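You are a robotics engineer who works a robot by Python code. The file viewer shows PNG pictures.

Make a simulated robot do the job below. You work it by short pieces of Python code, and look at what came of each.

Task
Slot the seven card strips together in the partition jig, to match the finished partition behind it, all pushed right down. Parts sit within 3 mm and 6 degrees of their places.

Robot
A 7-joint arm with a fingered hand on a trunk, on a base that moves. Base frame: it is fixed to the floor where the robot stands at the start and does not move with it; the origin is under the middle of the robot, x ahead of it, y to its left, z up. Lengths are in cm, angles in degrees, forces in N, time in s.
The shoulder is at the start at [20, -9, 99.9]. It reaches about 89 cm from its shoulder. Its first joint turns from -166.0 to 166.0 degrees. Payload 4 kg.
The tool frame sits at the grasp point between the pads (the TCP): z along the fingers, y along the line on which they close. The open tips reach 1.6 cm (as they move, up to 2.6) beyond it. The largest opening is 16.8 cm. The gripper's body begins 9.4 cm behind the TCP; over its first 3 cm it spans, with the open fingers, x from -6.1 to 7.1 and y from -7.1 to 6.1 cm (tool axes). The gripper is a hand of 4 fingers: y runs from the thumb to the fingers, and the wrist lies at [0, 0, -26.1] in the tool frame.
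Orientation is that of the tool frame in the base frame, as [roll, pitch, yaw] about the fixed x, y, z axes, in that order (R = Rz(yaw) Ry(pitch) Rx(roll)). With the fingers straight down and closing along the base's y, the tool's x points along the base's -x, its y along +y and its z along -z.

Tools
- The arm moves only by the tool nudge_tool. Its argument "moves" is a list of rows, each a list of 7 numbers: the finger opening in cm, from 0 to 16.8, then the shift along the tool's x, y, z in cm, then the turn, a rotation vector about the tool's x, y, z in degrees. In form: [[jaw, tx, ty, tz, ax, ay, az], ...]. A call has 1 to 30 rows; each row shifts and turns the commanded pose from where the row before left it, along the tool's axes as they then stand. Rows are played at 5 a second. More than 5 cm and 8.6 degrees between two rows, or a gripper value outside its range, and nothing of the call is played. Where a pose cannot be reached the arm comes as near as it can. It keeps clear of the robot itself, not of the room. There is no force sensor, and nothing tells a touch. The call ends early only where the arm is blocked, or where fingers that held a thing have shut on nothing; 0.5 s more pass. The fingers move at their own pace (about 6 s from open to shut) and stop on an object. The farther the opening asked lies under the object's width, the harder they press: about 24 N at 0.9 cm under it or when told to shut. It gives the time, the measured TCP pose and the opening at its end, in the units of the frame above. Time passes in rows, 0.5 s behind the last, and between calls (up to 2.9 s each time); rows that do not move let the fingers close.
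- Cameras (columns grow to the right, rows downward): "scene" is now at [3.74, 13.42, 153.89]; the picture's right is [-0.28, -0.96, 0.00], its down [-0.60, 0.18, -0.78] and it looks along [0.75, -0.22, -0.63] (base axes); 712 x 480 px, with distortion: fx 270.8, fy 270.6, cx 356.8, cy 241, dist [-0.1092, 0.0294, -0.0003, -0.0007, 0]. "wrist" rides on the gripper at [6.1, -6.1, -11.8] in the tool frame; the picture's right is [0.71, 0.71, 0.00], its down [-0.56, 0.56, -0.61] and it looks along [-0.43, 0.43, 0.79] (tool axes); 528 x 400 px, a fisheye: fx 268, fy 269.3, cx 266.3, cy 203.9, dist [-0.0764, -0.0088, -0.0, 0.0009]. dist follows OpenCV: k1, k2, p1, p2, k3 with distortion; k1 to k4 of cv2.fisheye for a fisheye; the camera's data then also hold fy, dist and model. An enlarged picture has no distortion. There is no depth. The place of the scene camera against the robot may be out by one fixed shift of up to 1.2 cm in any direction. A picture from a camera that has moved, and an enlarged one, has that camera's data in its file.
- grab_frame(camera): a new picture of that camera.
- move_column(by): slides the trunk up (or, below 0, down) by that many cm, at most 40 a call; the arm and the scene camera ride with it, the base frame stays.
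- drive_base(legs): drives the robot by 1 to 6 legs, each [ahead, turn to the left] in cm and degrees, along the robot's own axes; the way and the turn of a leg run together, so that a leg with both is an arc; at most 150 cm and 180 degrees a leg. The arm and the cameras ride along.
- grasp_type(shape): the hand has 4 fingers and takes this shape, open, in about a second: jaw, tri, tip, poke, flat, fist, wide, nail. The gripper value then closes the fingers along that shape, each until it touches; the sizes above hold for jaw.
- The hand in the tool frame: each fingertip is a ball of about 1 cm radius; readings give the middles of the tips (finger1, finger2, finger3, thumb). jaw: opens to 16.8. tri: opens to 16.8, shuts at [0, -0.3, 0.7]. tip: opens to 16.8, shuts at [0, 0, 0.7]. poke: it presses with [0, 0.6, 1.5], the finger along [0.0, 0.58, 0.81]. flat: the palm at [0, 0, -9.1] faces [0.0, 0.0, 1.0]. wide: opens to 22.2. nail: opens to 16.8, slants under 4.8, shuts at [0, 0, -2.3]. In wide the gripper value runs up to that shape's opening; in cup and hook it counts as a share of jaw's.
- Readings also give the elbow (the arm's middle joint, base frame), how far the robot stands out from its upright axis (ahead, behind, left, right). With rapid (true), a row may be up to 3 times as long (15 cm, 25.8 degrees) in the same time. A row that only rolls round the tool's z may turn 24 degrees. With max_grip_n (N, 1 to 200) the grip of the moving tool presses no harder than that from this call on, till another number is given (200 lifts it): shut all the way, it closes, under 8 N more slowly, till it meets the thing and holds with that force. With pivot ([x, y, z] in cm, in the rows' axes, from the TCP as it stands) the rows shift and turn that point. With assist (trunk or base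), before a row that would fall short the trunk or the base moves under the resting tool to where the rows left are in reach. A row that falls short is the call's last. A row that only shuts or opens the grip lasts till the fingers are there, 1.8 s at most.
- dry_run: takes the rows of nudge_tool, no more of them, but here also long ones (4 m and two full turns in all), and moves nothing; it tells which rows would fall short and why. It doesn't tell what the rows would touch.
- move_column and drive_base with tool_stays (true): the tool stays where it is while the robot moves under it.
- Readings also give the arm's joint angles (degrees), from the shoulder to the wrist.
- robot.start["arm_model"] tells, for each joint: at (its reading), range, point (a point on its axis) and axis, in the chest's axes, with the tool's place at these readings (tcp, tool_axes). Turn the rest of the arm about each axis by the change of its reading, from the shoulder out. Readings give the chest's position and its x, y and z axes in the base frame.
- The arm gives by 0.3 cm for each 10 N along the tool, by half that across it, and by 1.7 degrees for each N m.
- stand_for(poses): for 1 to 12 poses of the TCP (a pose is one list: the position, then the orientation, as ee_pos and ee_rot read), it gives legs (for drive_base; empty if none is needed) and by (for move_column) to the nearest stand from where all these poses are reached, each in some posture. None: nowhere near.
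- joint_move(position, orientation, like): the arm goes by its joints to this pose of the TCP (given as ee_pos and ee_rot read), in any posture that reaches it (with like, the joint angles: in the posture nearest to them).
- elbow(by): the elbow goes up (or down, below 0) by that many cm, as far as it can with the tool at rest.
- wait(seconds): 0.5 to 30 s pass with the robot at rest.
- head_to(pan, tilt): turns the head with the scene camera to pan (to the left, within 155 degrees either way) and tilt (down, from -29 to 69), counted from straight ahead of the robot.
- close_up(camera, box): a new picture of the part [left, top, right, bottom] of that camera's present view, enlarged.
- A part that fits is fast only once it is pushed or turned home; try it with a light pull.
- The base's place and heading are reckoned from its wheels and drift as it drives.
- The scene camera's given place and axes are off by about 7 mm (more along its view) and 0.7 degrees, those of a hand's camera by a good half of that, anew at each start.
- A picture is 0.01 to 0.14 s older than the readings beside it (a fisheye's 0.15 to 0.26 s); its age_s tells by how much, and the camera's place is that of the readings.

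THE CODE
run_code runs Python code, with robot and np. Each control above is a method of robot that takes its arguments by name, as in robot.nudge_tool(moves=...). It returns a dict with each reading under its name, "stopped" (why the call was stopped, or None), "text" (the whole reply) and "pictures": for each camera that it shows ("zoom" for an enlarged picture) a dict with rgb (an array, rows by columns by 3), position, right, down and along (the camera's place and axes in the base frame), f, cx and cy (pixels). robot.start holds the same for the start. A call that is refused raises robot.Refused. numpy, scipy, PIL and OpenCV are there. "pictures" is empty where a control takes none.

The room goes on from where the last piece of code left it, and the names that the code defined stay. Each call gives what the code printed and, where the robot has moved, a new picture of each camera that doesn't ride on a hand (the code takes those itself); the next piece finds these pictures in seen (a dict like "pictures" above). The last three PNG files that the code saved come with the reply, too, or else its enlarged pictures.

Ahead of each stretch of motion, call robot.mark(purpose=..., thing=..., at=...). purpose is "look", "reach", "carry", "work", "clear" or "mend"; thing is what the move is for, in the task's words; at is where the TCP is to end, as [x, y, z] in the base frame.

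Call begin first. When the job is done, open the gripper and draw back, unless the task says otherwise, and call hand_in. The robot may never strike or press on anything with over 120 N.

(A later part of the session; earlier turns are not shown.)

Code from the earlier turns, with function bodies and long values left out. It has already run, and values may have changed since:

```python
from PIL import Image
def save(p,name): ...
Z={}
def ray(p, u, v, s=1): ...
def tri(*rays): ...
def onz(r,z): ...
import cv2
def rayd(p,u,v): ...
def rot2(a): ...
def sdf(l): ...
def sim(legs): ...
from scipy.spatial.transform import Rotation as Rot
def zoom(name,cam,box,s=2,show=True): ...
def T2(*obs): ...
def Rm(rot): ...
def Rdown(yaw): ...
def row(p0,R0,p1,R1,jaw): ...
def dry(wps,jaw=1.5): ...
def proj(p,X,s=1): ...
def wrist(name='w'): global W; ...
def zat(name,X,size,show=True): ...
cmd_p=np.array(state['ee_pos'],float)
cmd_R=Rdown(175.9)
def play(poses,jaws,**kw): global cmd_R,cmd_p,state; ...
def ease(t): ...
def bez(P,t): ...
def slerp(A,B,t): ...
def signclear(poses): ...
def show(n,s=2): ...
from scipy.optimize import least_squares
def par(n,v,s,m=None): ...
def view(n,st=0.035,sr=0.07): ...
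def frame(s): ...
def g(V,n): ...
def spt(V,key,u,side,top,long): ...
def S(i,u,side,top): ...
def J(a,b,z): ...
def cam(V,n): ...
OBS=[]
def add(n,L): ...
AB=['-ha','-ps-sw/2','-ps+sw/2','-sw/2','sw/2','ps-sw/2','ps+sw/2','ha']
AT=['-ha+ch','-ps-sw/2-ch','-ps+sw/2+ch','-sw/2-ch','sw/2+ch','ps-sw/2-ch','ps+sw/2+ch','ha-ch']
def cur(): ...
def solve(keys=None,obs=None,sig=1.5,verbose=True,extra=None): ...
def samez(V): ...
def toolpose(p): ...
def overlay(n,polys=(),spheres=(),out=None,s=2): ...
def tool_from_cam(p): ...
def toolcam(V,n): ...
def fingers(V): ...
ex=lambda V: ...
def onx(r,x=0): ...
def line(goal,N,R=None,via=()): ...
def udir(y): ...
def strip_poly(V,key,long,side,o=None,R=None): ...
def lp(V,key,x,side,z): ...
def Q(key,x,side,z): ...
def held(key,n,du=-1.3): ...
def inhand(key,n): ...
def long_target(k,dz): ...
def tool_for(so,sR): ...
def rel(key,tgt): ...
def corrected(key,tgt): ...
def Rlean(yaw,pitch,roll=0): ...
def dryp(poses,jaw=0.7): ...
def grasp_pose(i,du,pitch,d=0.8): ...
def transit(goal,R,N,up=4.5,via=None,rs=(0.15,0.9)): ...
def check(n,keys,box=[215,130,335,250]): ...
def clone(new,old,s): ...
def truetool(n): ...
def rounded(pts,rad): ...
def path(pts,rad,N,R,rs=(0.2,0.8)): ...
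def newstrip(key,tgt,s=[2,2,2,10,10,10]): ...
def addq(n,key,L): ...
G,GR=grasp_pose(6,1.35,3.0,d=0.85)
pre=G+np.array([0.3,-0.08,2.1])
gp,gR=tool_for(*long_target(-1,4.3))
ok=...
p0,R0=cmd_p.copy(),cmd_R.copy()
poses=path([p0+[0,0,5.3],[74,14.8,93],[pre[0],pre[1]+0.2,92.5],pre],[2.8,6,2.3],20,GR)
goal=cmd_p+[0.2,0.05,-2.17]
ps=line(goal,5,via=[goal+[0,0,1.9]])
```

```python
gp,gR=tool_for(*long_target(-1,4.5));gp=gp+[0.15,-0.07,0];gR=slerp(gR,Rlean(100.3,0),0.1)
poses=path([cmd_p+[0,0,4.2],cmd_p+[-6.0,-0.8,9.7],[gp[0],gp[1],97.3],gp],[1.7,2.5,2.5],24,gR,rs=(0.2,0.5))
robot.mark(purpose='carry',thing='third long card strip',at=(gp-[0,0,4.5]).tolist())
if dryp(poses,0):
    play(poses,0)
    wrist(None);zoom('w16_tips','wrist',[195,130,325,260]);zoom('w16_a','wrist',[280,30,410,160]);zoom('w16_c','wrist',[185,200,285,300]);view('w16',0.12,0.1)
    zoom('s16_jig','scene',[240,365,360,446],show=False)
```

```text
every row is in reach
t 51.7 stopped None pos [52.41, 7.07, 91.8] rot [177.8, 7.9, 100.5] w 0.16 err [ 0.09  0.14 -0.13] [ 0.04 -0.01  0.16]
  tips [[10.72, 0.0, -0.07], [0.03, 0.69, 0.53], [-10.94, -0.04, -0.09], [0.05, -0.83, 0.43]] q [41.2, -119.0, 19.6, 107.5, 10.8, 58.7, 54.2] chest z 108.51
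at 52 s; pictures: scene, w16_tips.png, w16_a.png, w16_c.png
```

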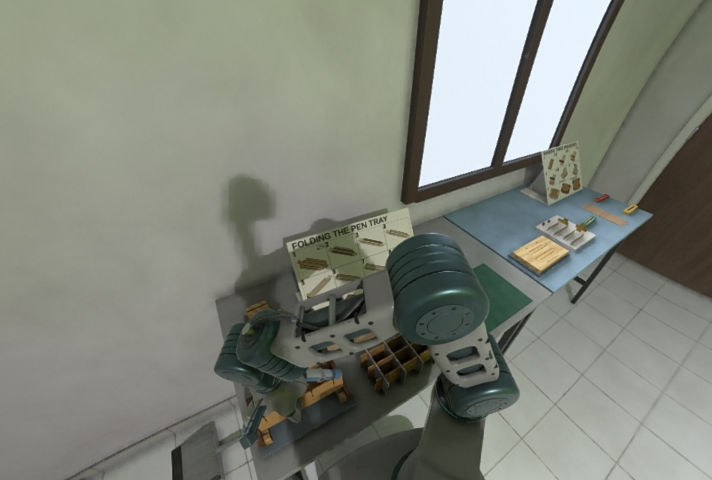

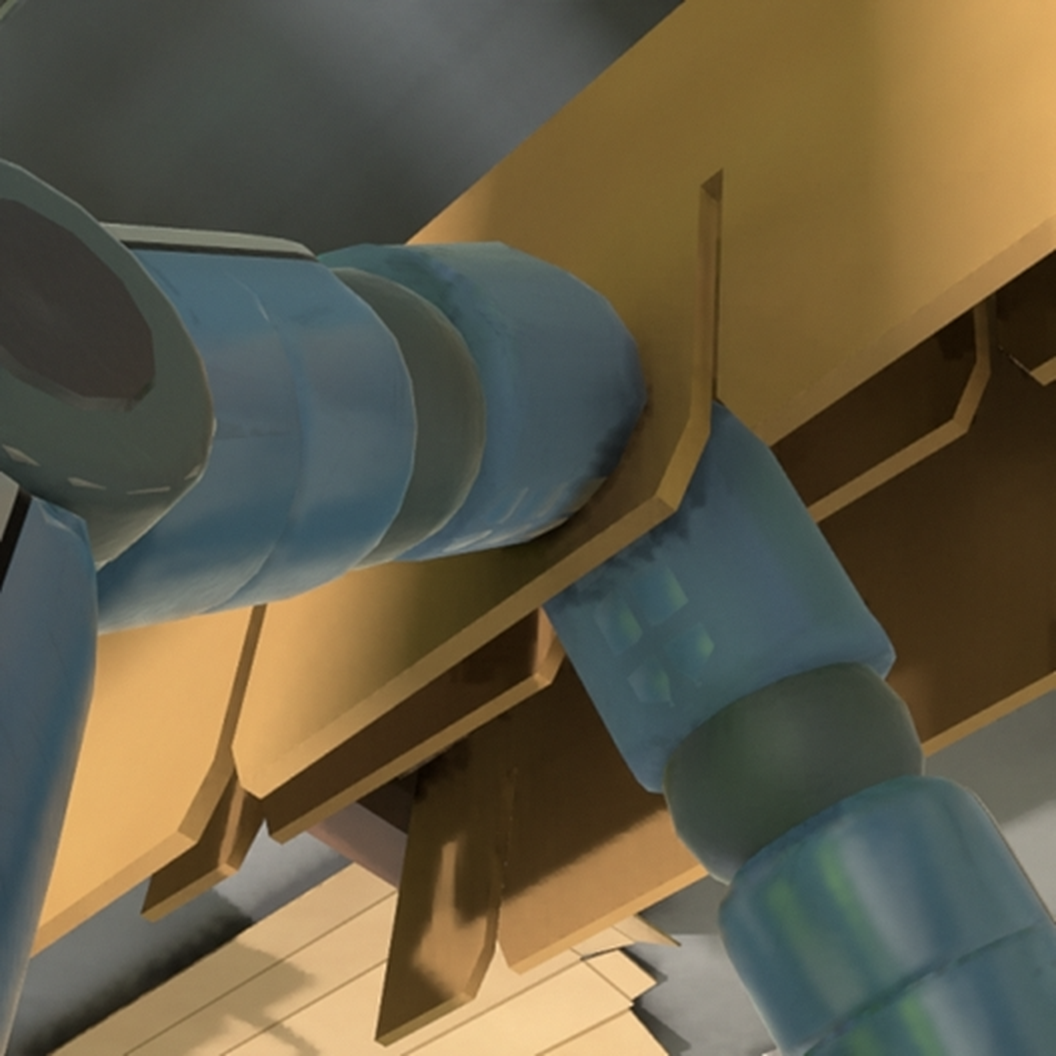

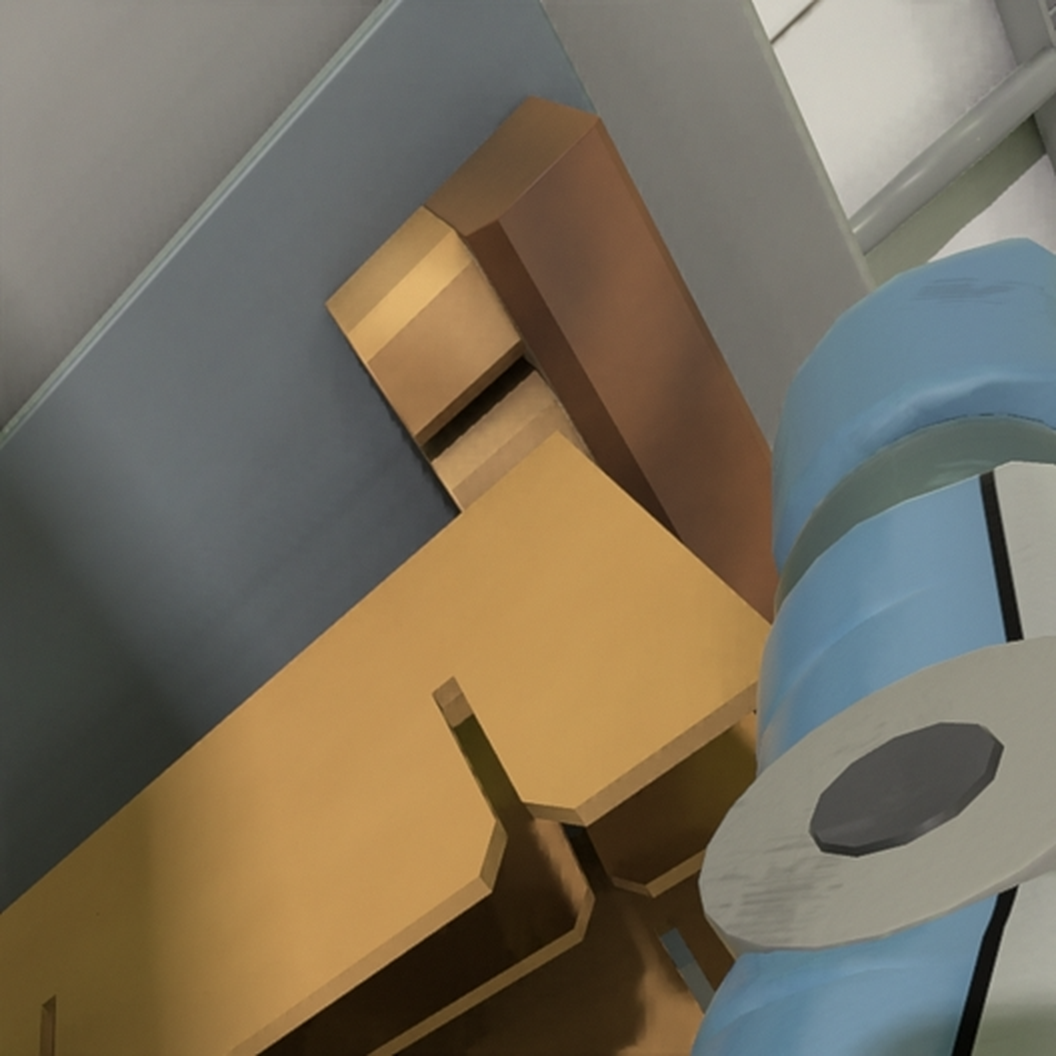

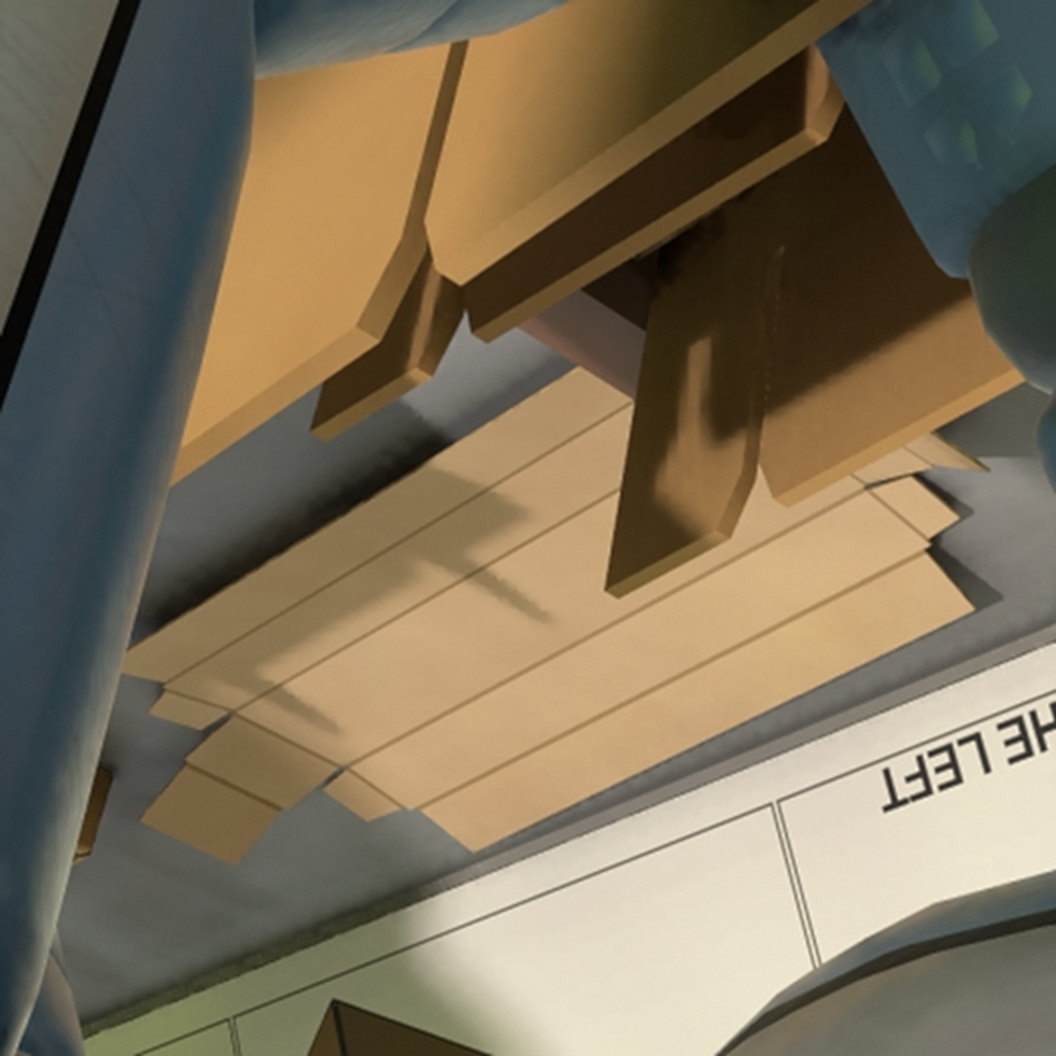

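```python
n0=len(OBS)
newstrip('h16',long_target(-1,4.3));newstrip('pm',long_target(0,0),[0.1,0.05,0.03,0.15,2,0.1])
addq('w16_a','h16',[('Ll/2',-1,'-H',(558,431)),('1.5*pl+w',-1,'-sd',(454,676)),('1.5*pl-w',-1,'-sd',(432,694)),('1.5*pl+mo',1,'0',(586,826)),('1.5*pl-mo',1,'0',(491,892)),('1.5*pl+mo',-1,'0',(574,809)),('1.5*pl-mo',-1,'0',(479,875)),('1.5*pl+w',-1,'-cv',(524,802)),('.5*pl+w',-1,'-sd',(56,994))])
addq('w16_tips','h16',[('.5*pl+w',-1,'-sd',(723,168)),('.5*pl-w',-1,'-sd',(700,186)),('.5*pl+mo',1,'0',(768,447)),('.5*pl-mo',1,'0',(673,514)),('.5*pl-mo',-1,'0',(655,498)),('-.5*pl+mo',1,'0',(260,800)),('-.5*pl-mo',1,'0',(195,845)),('-.5*pl-mo',-1,'0',(177,831))])
addq('w16_tips','pf',[('-Ll/2',1,'0',(385,1046)),('-Ll/2',-1,'0',(375,1039)),('-1.5*pl-mo',1,'0',(472,999)),('-1.5*pl+mo',1,'0',(520,974))])
addq('w16_tips','pm',[('-Ll/2',1,'0',(152,922)),('-Ll/2',-1,'0',(141,914)),('-1.5*pl-mo',1,'0',(236,872)),('-1.5*pl+mo',1,'0',(283,844)),('-.5*pl-mo',1,'0',(551,682)),('.5*pl-mo',1,'0',(967,430))])
addq('w16_a','pm',[('1.5*pl+mo',1,'0',(654,897)),('1.5*pl-mo',1,'0',(584,938))])
add('w16_a',[(J(AB[0],'bi','0'),(326,302)),(J(AT[0],'bi','ht'),(366,363)),(J(AT[0],'bs','ht'),(473,259)),(J(AT[1],'bi','ht'),(414,435)),(J(AT[1],'bs','ht'),(521,339)),(J(AB[2],'bi','ht-jc'),(431,463)),(J(AB[2],'bs','ht-jc'),(535,371)),(J('-ha','bo','hs'),(600,118)),(J('-ha','bo','0'),(531,95)),(J('-ha','bs','0'),(423,205))])
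solve(keys=['vw16','h16','pm'],obs=OBS[n0:])
rel('h16',long_target(-1,0));rel('pm',long_target(0,0));inhand('h16','w16_a');
```

```text
vw16 [0.1, 0.129, -0.011, -0.186, -0.084, -0.014] +- [0.03 0.04 0.02 0.09 0.08 0.04]
h16 [52.648, 5.49, 92.486, 100.758, -0.483, 0.973] +- [0.01 0.02 0.02 0.08 0.14 0.12]
pm [56.375, 6.111, 88.071, 99.82, -1.39, -0.978] +- [0.03 0.02 0.05 0.17 2.12 0.24]
rms 1.1969450716581094
  big w16_tips [967. 430.] [ 3.97 -2.13]
top mid (left,near,up) [-0.12 -0.13  4.65] rot [-0.49  0.97  0.37]
  bottom end 10.4 [-0.24 -0.13  4.47]
  bottom end -10.4 [-0.24 -0.26  4.83]
top mid (left,near,up) [-0.18 -0.13  0.24] rot [-1.4  -0.97 -0.58]
  bottom end 10.4 [-0.07 -0.41  0.42]
  bottom end -10.4 [-0.06 -0.2   0.06]
in hand [-1.54  0.01 -0.37] [ 1.74  7.32 -0.06]
at 52 s; pictures: none, as the robot has not moved
```

```python
def warp_to(src,dst,z=84):
    a,b=Z[src],Z[dst];uv=np.array([[100,100],[600,100],[600,400],[100,400]],float)
    X=np.array([onz(ray(a,u,v),z) for u,v in uv]);Hm=cv2.getPerspectiveTransform(uv.astype('f4'),proj(b,X).astype('f4'))
    return cv2.warpPerspective(a['rgb'],Hm,(712,481),flags=cv2.INTER_CUBIC)
A=warp_to('s13_jig','s14_jig');B=Z['s14_jig']['rgb']
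im=np.hstack([A[290:440,80:250],B[290:440,80:250]]);im2=np.hstack([A[80:230,430:600],B[80:230,430:600]])
Image.fromarray(np.vstack([im,im2])).resize((1360,1200),Image.LANCZOS).save('cmp.png')
newstrip('pm',long_target(0,0),[1,1,1,2,2,5])
solve(keys=['vw16','h16','pm'],obs=OBS[n0:]);rel('pm',long_target(0,0))
V=cur();overlay('w16_a',[strip_poly(V,'pm',True,1),strip_poly(V,'pm',True,1,*long_target(0,0))])
```

```text
vw16 [0.096, 0.076, 0.026, -0.054, -0.077, 0.017] +- [0.02 0.03 0.02 0.07 0.07 0.04]
h16 [52.646, 5.465, 92.503, 100.789, -0.5, 0.843] +- [0.01 0.01 0.02 0.08 0.14 0.1 ]
pm [56.261, 6.118, 88.244, 100.355, -0.427, -1.914] +- [0.03 0.01 0.04 0.14 1.95 0.18]
rms 0.8731215095365918
top mid (left,near,up) [-0.15 -0.02  0.41] rot [-0.43 -1.91 -0.04]
  bottom end 10.4 [ 0.07 -0.08  0.76]
  bottom end -10.4 [ 0.08 -0.07  0.06]
at 52 s; pictures: cmp.png, w16_a.png
```

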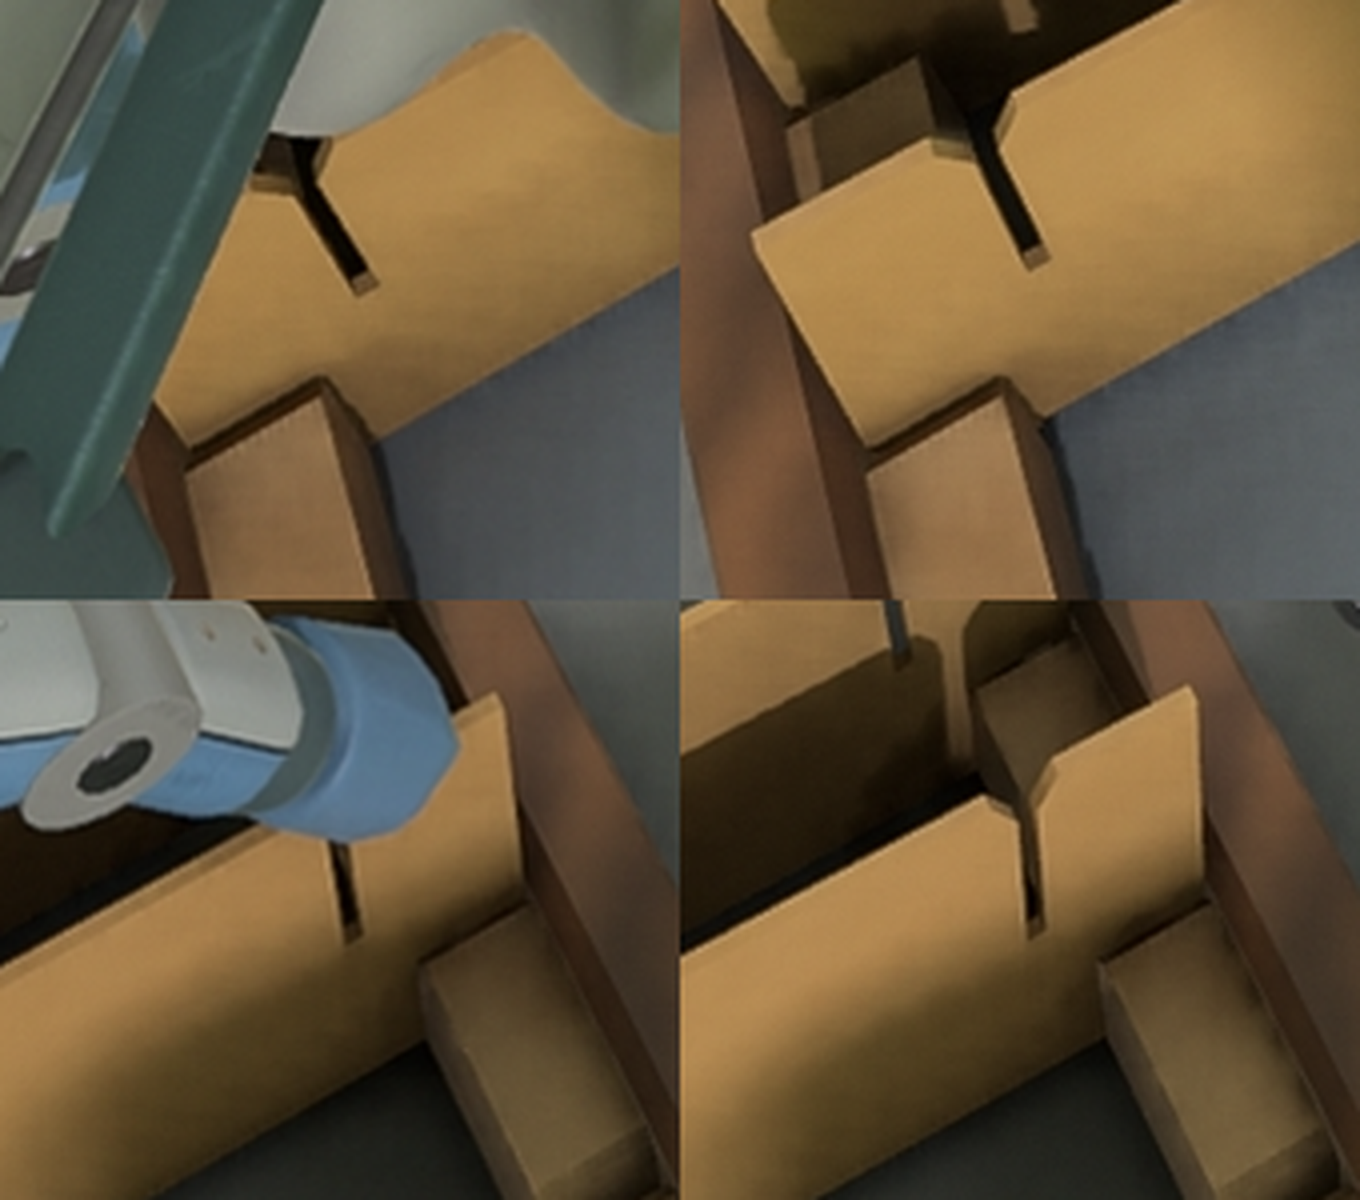

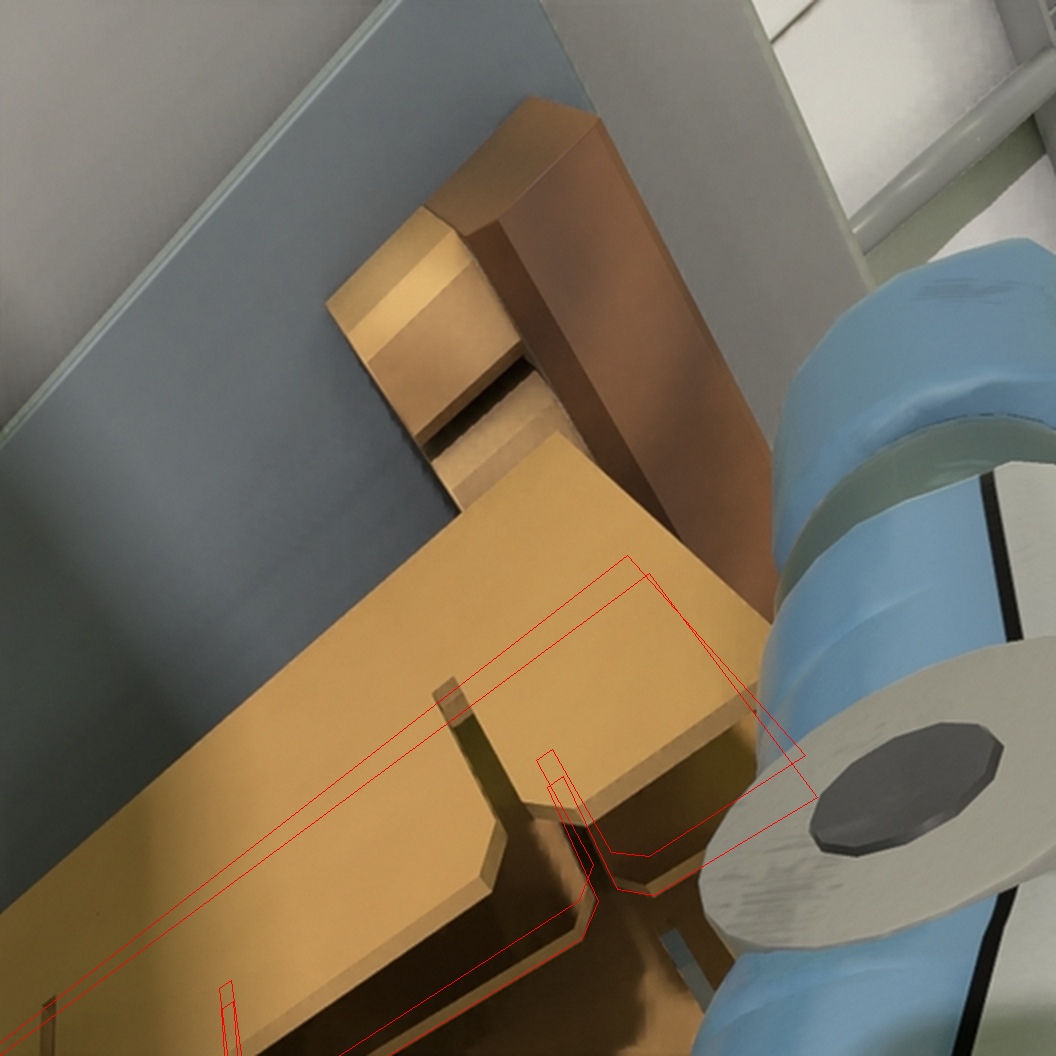

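```python
gp,gR=corrected('h16',long_target(-1,0));print(gp,cmd_p)
poses=[(gp+[0,0,h],gR) for h in (4.3,3.8,3.3,2.8,2.4,2.0,1.6,1.1,0.6,0.2,-0.08)]
play(poses,0)
zoom('w17_a','wrist',[280,30,410,160]);zoom('s17_jig','scene',[240,365,360,446]);view('w17',0.12)
print(tool_from_cam(Z['w17_a'])[0])
```

```text
[52.18  7.05 87.28] [52.32  6.93 91.93]
t 54.3 stopped None pos [52.17, 7.07, 87.34] rot [178.4, 7.2, 100.3] w 0.16 err [-0.01  0.02  0.14] [-0.11  0.06  0.28]
  tips [[10.72, 0.0, -0.07], [0.03, 0.69, 0.53], [-11.07, 0.05, -0.08], [0.05, -0.83, 0.43]] q [42.0, -118.7, 24.9, 109.7, 7.5, 50.8, 56.7] chest z 108.52
[51.97  7.05 87.45]
at 54 s; pictures: scene, w17_a.png, s17_jig.png
```

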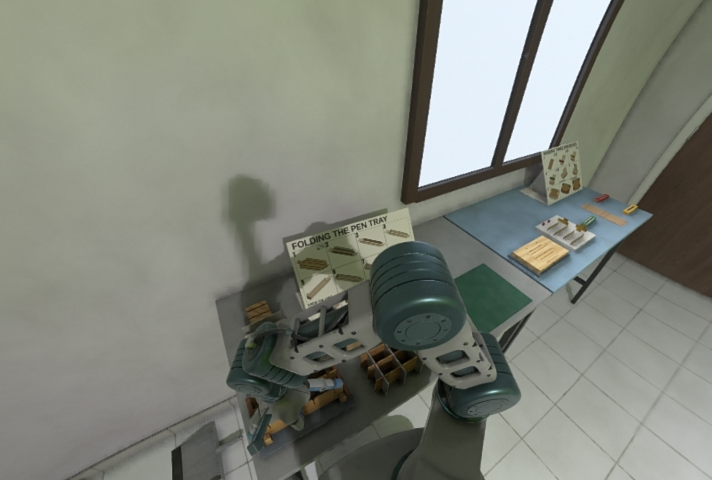

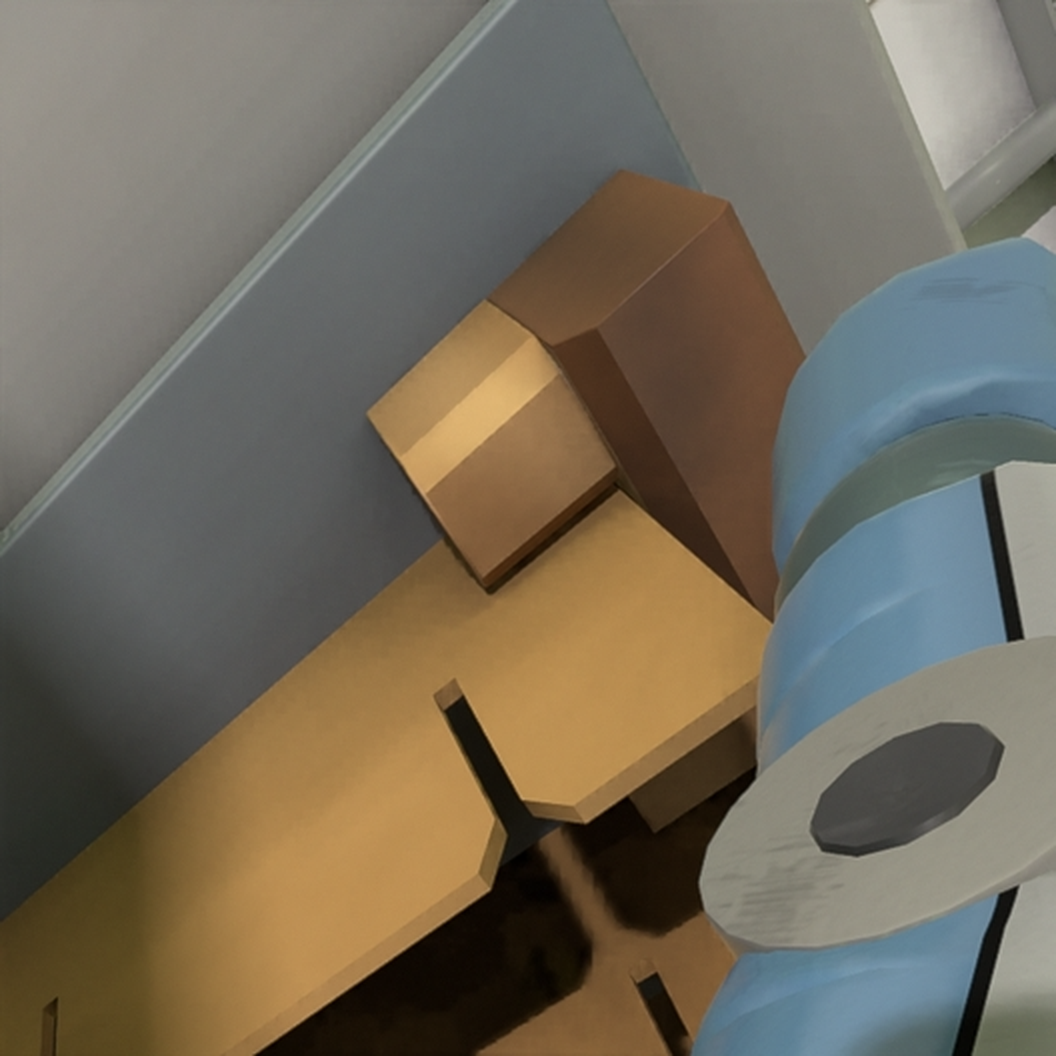

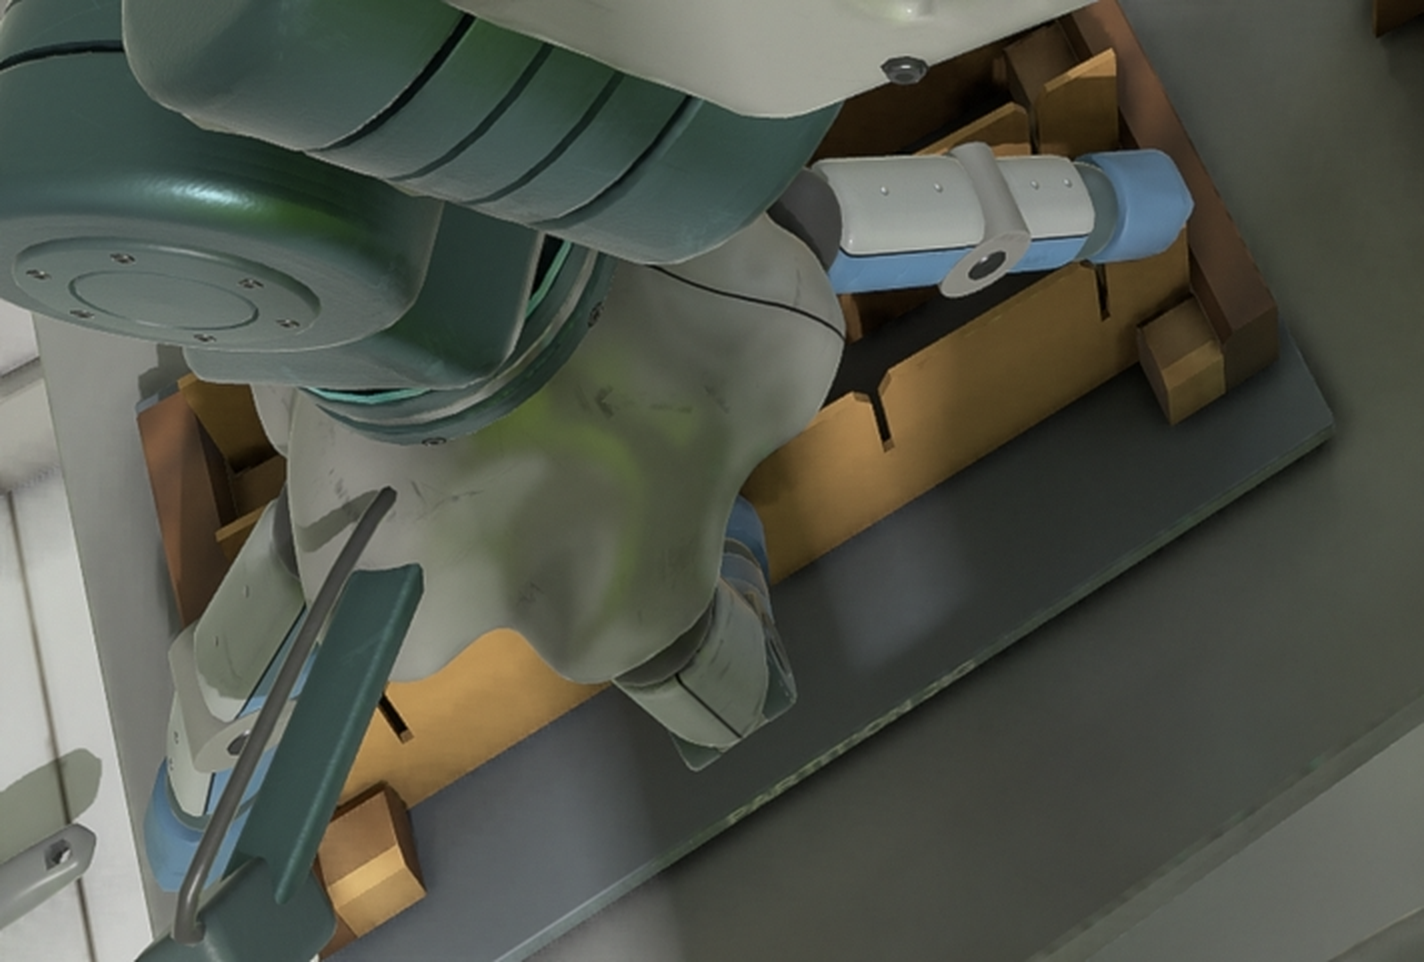

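```python
p0,R0=cmd_p.copy(),cmd_R.copy()
V=cur();jo,jR=frame(V['jig'])
def jp(a,b,z): return jo+jR@np.array([b,-a,0])+[0,0,z-jo[2]]
TOP=jo[2]+g(V,'H');print(TOP)
robot.mark(purpose='clear',thing='third long card strip',at=p0.tolist())
play([(p0,R0)]*5,0.7)
Rp=Rdown(100.4);pp=jp(1.2+0.15,5.6,TOP+1.5-0.25)
robot.mark(purpose='mend',thing='middle long card strip, raised left end',at=pp.tolist())
poses=path([p0+[-0.05,0.3,4.3],pp+[0,0,2.5],pp+[0,0,1.1]],[1.8,1.2],9,Rp,rs=(0.25,0.85))+[(pp+[0,0,h],Rp) for h in (0.7,0.3,0)]
play(poses,0.7)
zoom('w18_a','wrist',[250,50,410,210],show=False);zoom('w18_c','wrist',[170,170,310,310],show=False);view('w18',0.12,0.1)
print(tool_from_cam(Z['w18_a'])[0])
LP=[strip_poly(V,'',True,1,*long_target(k,0)) for k in (-1,0,1)]
overlay('w18_a',LP);overlay('w18_c',LP)
```

```text
87.83541779379772
t 55.9 stopped None pos [52.15, 7.1, 87.3] rot [178.4, 7.3, 100.3] w 0.76 err [-0.03  0.05  0.1 ] [-0.21  0.04  0.28]
  tips [[10.77, -0.04, -0.02], [0.02, 1.01, 0.52], [-11.07, 0.05, -0.08], [-0.07, -1.16, 0.52]] q [41.9, -118.7, 25.0, 109.6, 7.6, 50.8, 56.8] chest z 108.51
t 58.8 stopped None pos [56.32, 12.13, 89.66] rot [-179.9, 0.1, 100.2] w 0.84 err [-0.21  0.11  0.57] [-0.12  0.08 -0.2 ]
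  tips [[12.5, 0.02, -1.31], [0.02, 1.25, 0.58], [-12.39, 0.06, -1.33], [-0.07, -1.0, 0.52]] q [38.5, -107.5, 27.4, 99.8, -0.1, 53.0, 54.8] chest z 108.39
[56.25 12.13 89.5 ]
at 59 s; pictures: scene, w18_a.png, w18_c.png
```

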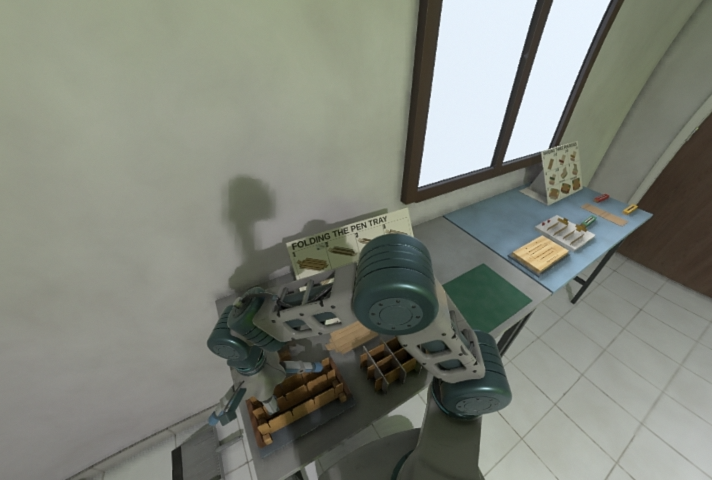

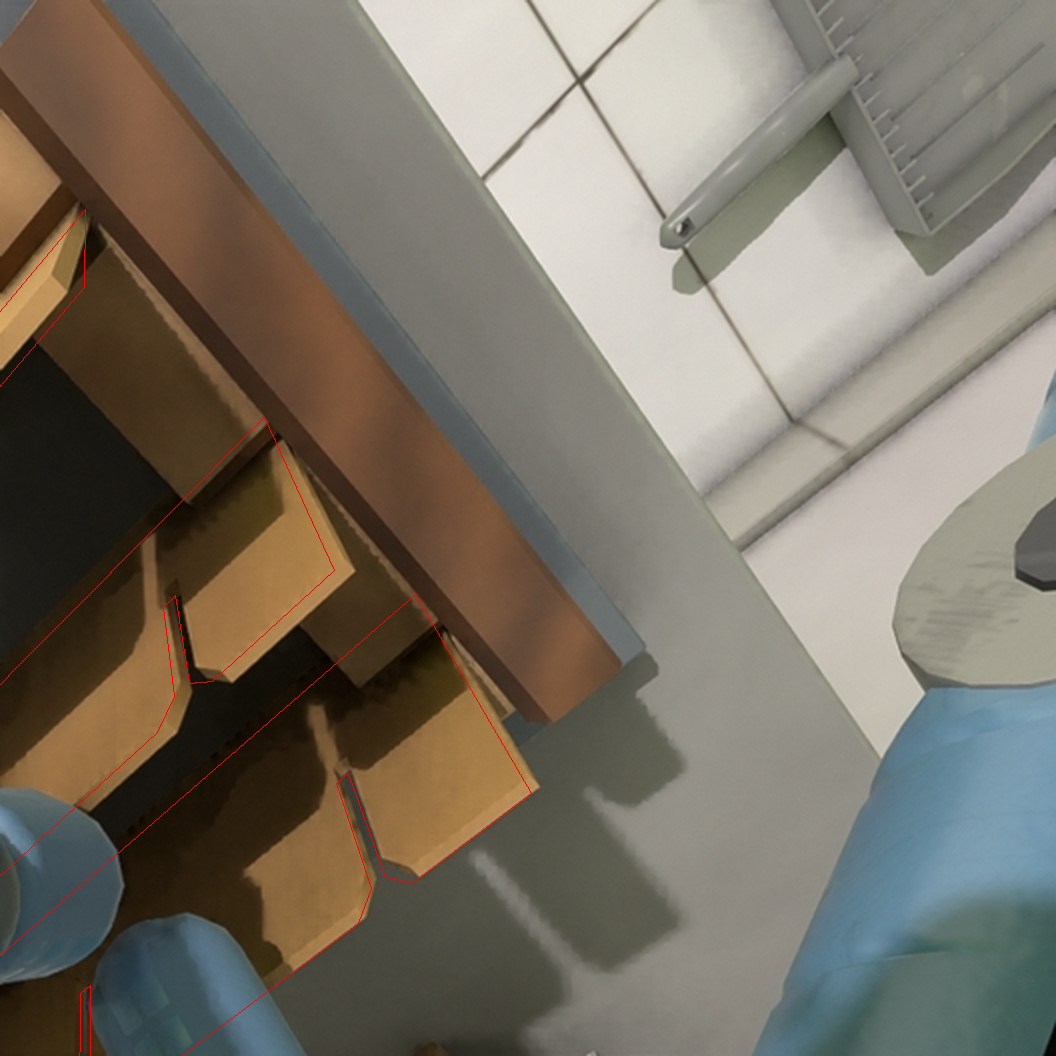

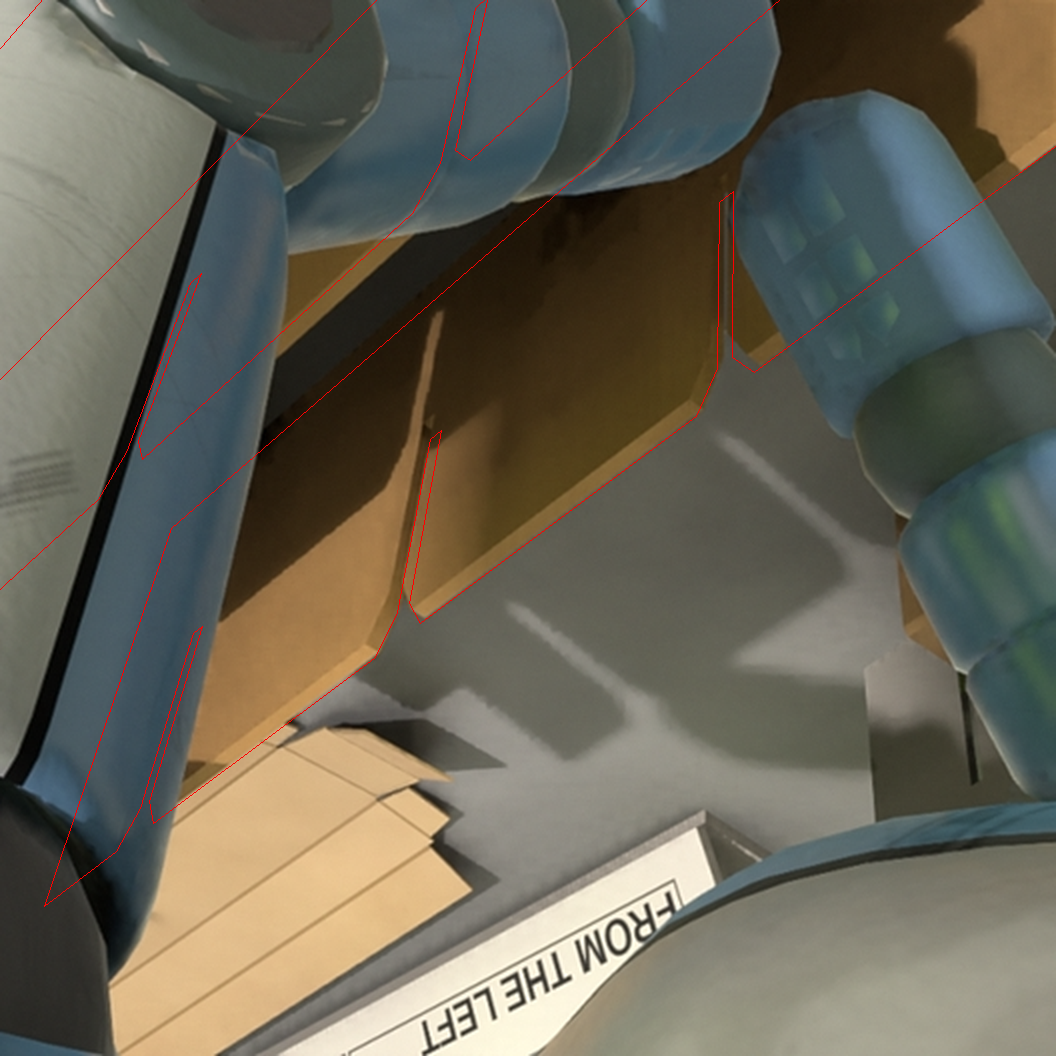

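```python
G,GR=grasp_pose(0,0.0,0.0,d=0.75);print(G)
pre=G+np.array([0.22,-0.1,2.1])
p0=cmd_p.copy()
poses=path([p0+[0,0,2.9],[pre[0],pre[1],92.0],pre],[2.0,1.8],11,GR)
print(signclear(poses))
robot.mark(purpose='reach',thing='first short card strip',at=G.tolist())
play(poses,0.7)
check('w19',[('s0',False),('s1',False)],box=[190,100,370,280])
zoom('s19_jig','scene',[240,355,365,440]);
```

```text
[70.14  9.98 87.97]
[17.55 17.86 17.26 15.24 12.9  10.47  8.13  6.05  4.36  3.65  3.5 ]
t 61.4 stopped None pos [70.4, 9.99, 89.89] rot [180.0, -0.1, 102.2] w 0.68 err [ 0.04  0.11 -0.18] [ 0.1   0.02 -0.1 ]
  tips [[12.5, 0.02, -1.31], [0.02, 1.25, 0.58], [-12.39, 0.06, -1.33], [0.0, -1.25, 0.72]] q [34.4, -86.4, 36.0, 84.3, -0.2, 59.6, 35.9] chest z 108.28
cam tool [70.18  9.84 89.93] cmd [70.36  9.88 90.07]
at 61 s; pictures: scene, w19_tips.png, s19_jig.png
```

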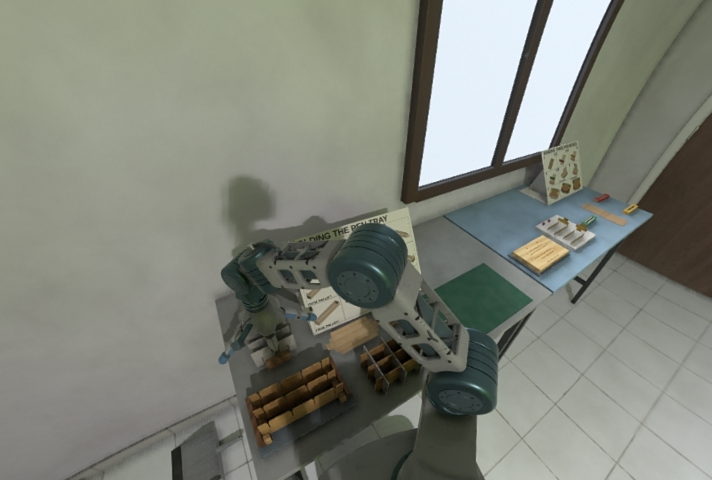

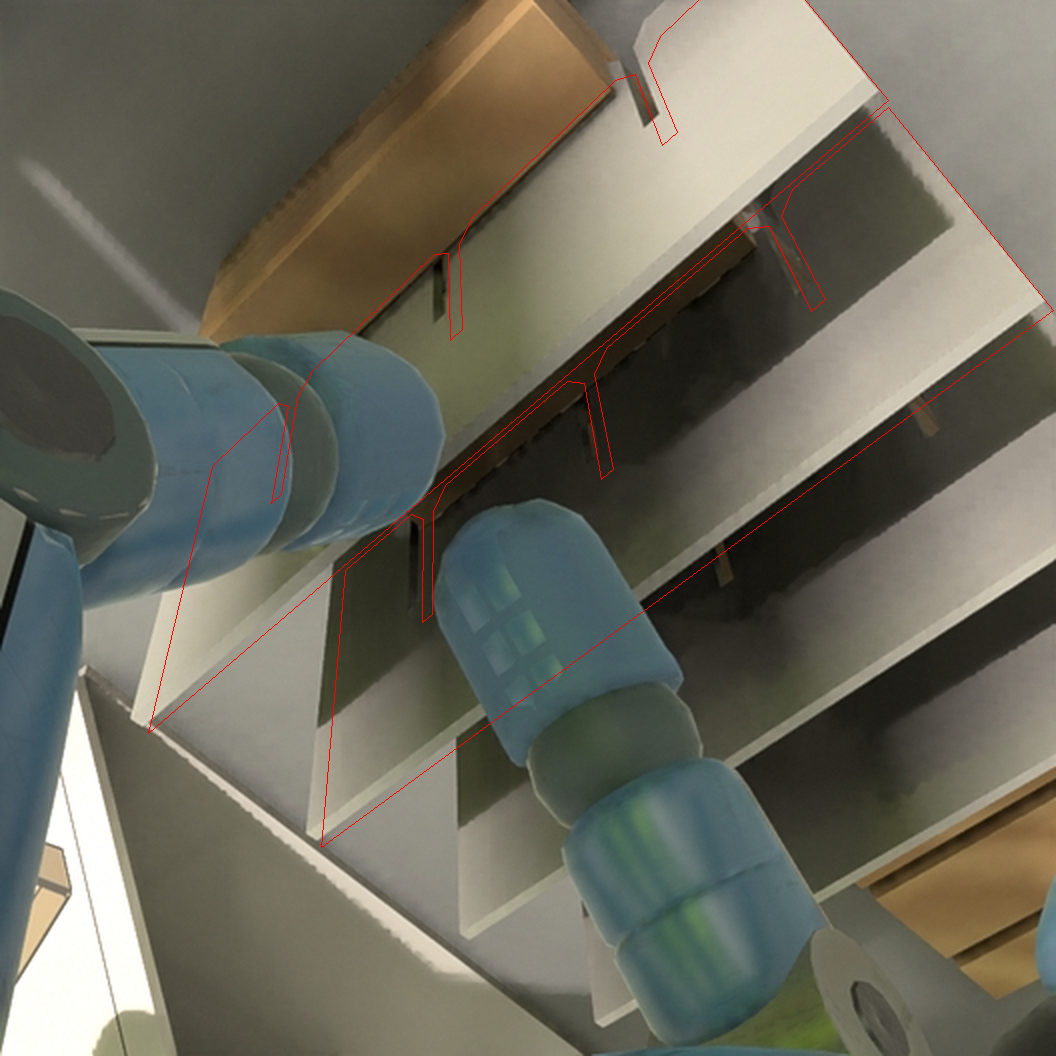

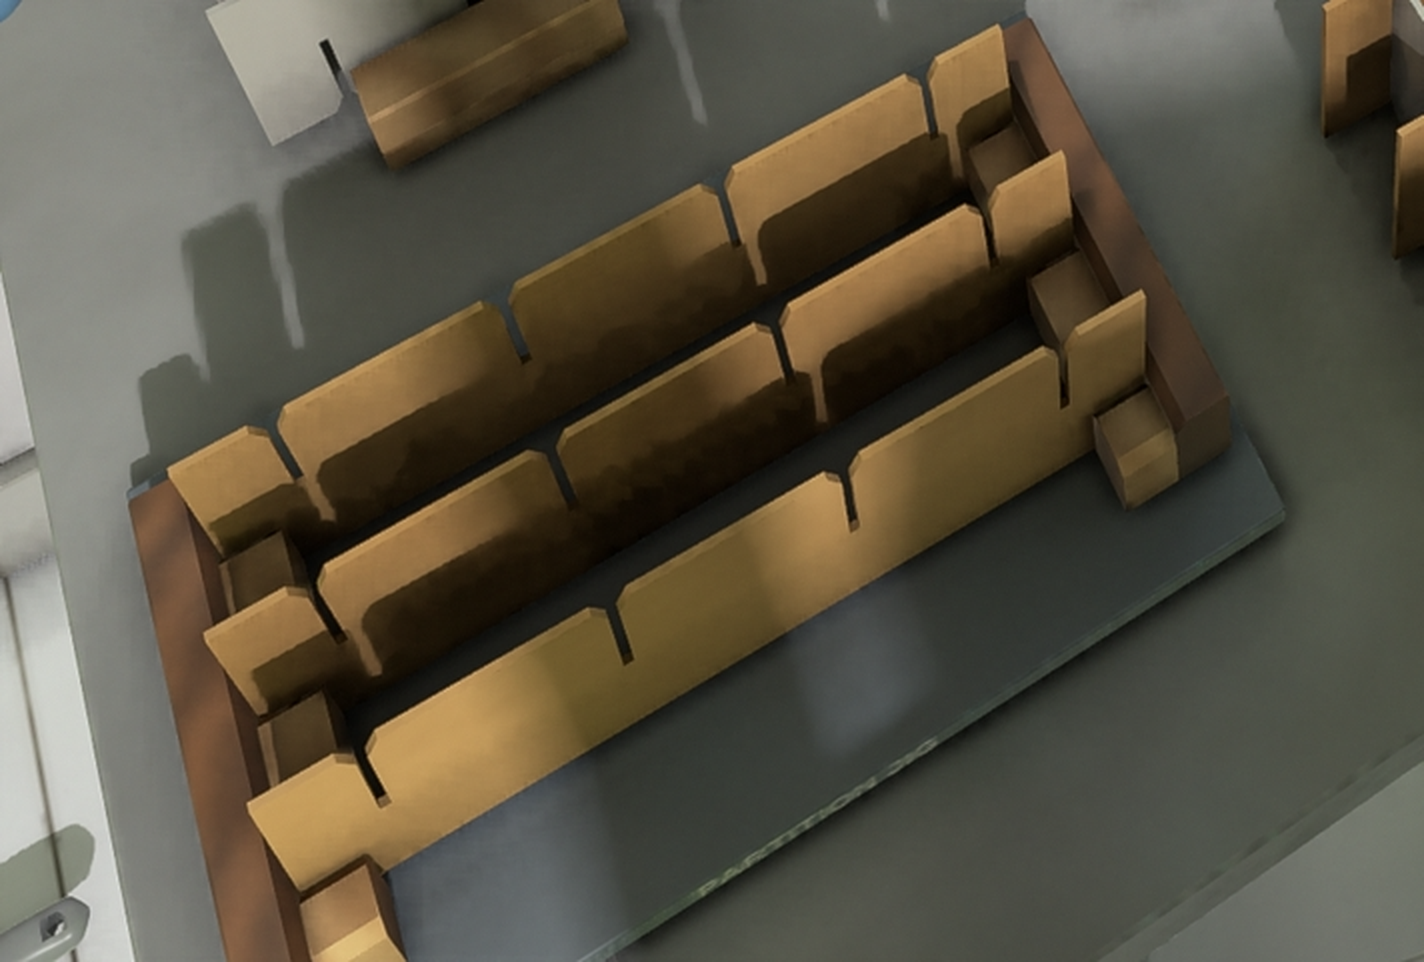

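```python
def scene_fit(n,pts,verbose=True):
    p=Z[n];X=np.array([x for x,_ in pts]);U=np.array([u for _,u in pts],float)
    def mk(x):
        q=dict(p);D=Rot.from_rotvec(x[3:],degrees=True).as_matrix();q.update(position=p['position']+x[:3],right=D@p['right'],down=D@p['down'],along=D@p['along']);return q
    o=least_squares(lambda x:np.r_[(proj(mk(x),X,2)-U).ravel()/1.5,x/1.2],np.zeros(6),loss='soft_l1')
    if verbose: print(o.x);print((proj(mk(o.x),X,2)-U).round(1).tolist())
    return mk(o.x)
V=cur();Ll=g(V,'Ll');ps_=g(V,'ps');pl_=g(V,'pl');H_=g(V,'H')
pts=[(jp(k*ps_+0.1,s*Ll/2,TOP),uv) for (k,s),uv in zip([(1,1),(1,-1),(0,1),(0,-1),(-1,1),(-1,-1)],[(167,467),(998,24),(204,633),(1062,150),(247,803),(1142,290)])]
pts+=[(J('-ha','-bi','0')(V),(1129,509)),(J('ha','bo','hs')(V),(128,502)),(J('ha','-bo','hs')(V),(1027,16)),(J('-ha','-bo','hs')(V),(1228,395)),(J(AT[1],'bi','ht')(V),(367,864))]
scene_fit('s19_jig',pts)
n0=len(OBS)
add('w19_tips',[(S(0,'L',1,1),(884,96)),(S(0,'R',1,1),(146,727)),(S(0,'R',-1,1),(131,717)),(S(1,'R',1,1),(319,841)),(S(1,'R',-1,1),(307,832)),(S(1,'L',1,1),(1046,303)),(S(2,'R',1,1),(469,939)),(S(3,'R',1,1),(603,1027))])
solve(keys=['vw19'],obs=OBS[n0:]);print(truetool('w19_tips')[0]);inhand('s0','w19_tips');
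def short_target(j,dz,flip=False):
    return jp(0,j*pl_,TOP+dz),Rm([0,0,V['jig'][3]+(-90 if flip else 90)])
for j in (1.5,.5,-.5,-1.5):
  for lean in (0,10,18):
    o,_=short_target(j,0);print(j,lean,end=' ');dryp([(cmd_p+[0,0,7],cmd_R),(o+[0,0,8],Rlean(190.4,lean)),(o+[0,0,0],Rlean(190.4,lean))])
```

```text
[ 0.73  1.39 -0.09 -0.26 -0.07  0.7 ]
[[0.0, 0.8], [-0.7, -0.7], [1.3, -0.6], [0.7, 0.2], [0.1, 9.1], [-8.5, -2.8], [-1.5, 1.5], [-0.2, -0.6], [2.9, 0.7], [1.1, -0.3], [-0.5, -0.9]]
vw19 [0.043, 0.02, 0.089, -0.04, -0.048, 0.057] +- [0.02 0.02 0.03 0.07 0.07 0.06]
rms 1.2552220995596315
[70.24  9.85 90.03]
in hand [0.15 0.01 1.93] [-0.05 -0.   -0.  ]
1.5 0 every row is in reach
1.5 10 every row is in reach
1.5 18 every row is in reach
0.5 0 every row is in reach
0.5 10 every row is in reach
0.5 18 every row is in reach
-0.5 0 every row is in reach
-0.5 10 every row is in reach
-0.5 18 every row is in reach
-1.5 0 every row is in reach
-1.5 10 every row is in reach
-1.5 18 every row is in reach
at 61 s; pictures: scene
```

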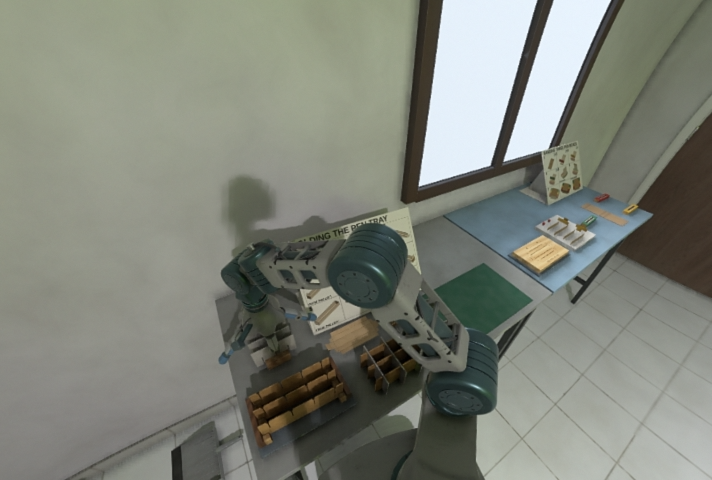

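```python
wrist(None);print(proj(W,jp(-3.8,10,87)),proj(W,jp(-3.8,0,87)),proj(W,jp(0,8,87)))
zat('w19_j',jp(-1,3,87),110,show=False);overlay('w19_j',LP)
c=scene_fit('s19_jig',pts[:4]+pts[6:])
def fit_scene_strip(c,k,ob):
    o,R=long_target(k,0)
    def f(x):
        Rr=R@Rm([x[2],x[1],0]);piv=np.array([0,0,-H_+1.2])
        return np.r_[np.concatenate([proj(c,o+R@(piv+[x[3],0,x[0]])+Rr@(np.array(l)-piv),2)[0]-uv for l,uv in ob])/1.2,x[2]/1.0,x[3]/0.04]
    s=least_squares(f,np.zeros(4));print('up,tilt,lean,shift',s.x,'ends up',s.x[0]+np.array([-1,1])*np.radians(s.x[1])*Ll/2,s.fun)
fit_scene_strip(c,-1,[((Ll/2,-.1,0),(247,803)),((-Ll/2,-.1,0),(1142,290)),((1.5*pl_+.13,.1,-3.51),(382,808)),((-.5*pl_+.13,.1,-3.51),(851,532)),((9,.1,-H_),(386,873))])
```

```text
[[171.93 -79.78]] [[73.   24.63]] [[183.14 -48.6 ]]
[ 0.73  1.19 -0.09 -0.1  -0.07  0.71]
[[-0.3, 1.5], [-1.4, -0.9], [0.9, -0.0], [0.1, -0.0], [-1.5, 1.1], [0.0, -0.1], [2.7, 0.3], [0.8, -0.7], [-0.5, -0.7]]
up,tilt,lean,shift [ 0.3  -1.46 -1.14 -0.03] ends up [0.56 0.04] [ 2.61  1.13 -0.55 -2.58  1.18  0.74  0.09 -0.47 -3.67  1.47 -1.14 -0.76]
at 61 s; pictures: w19_j.png
```

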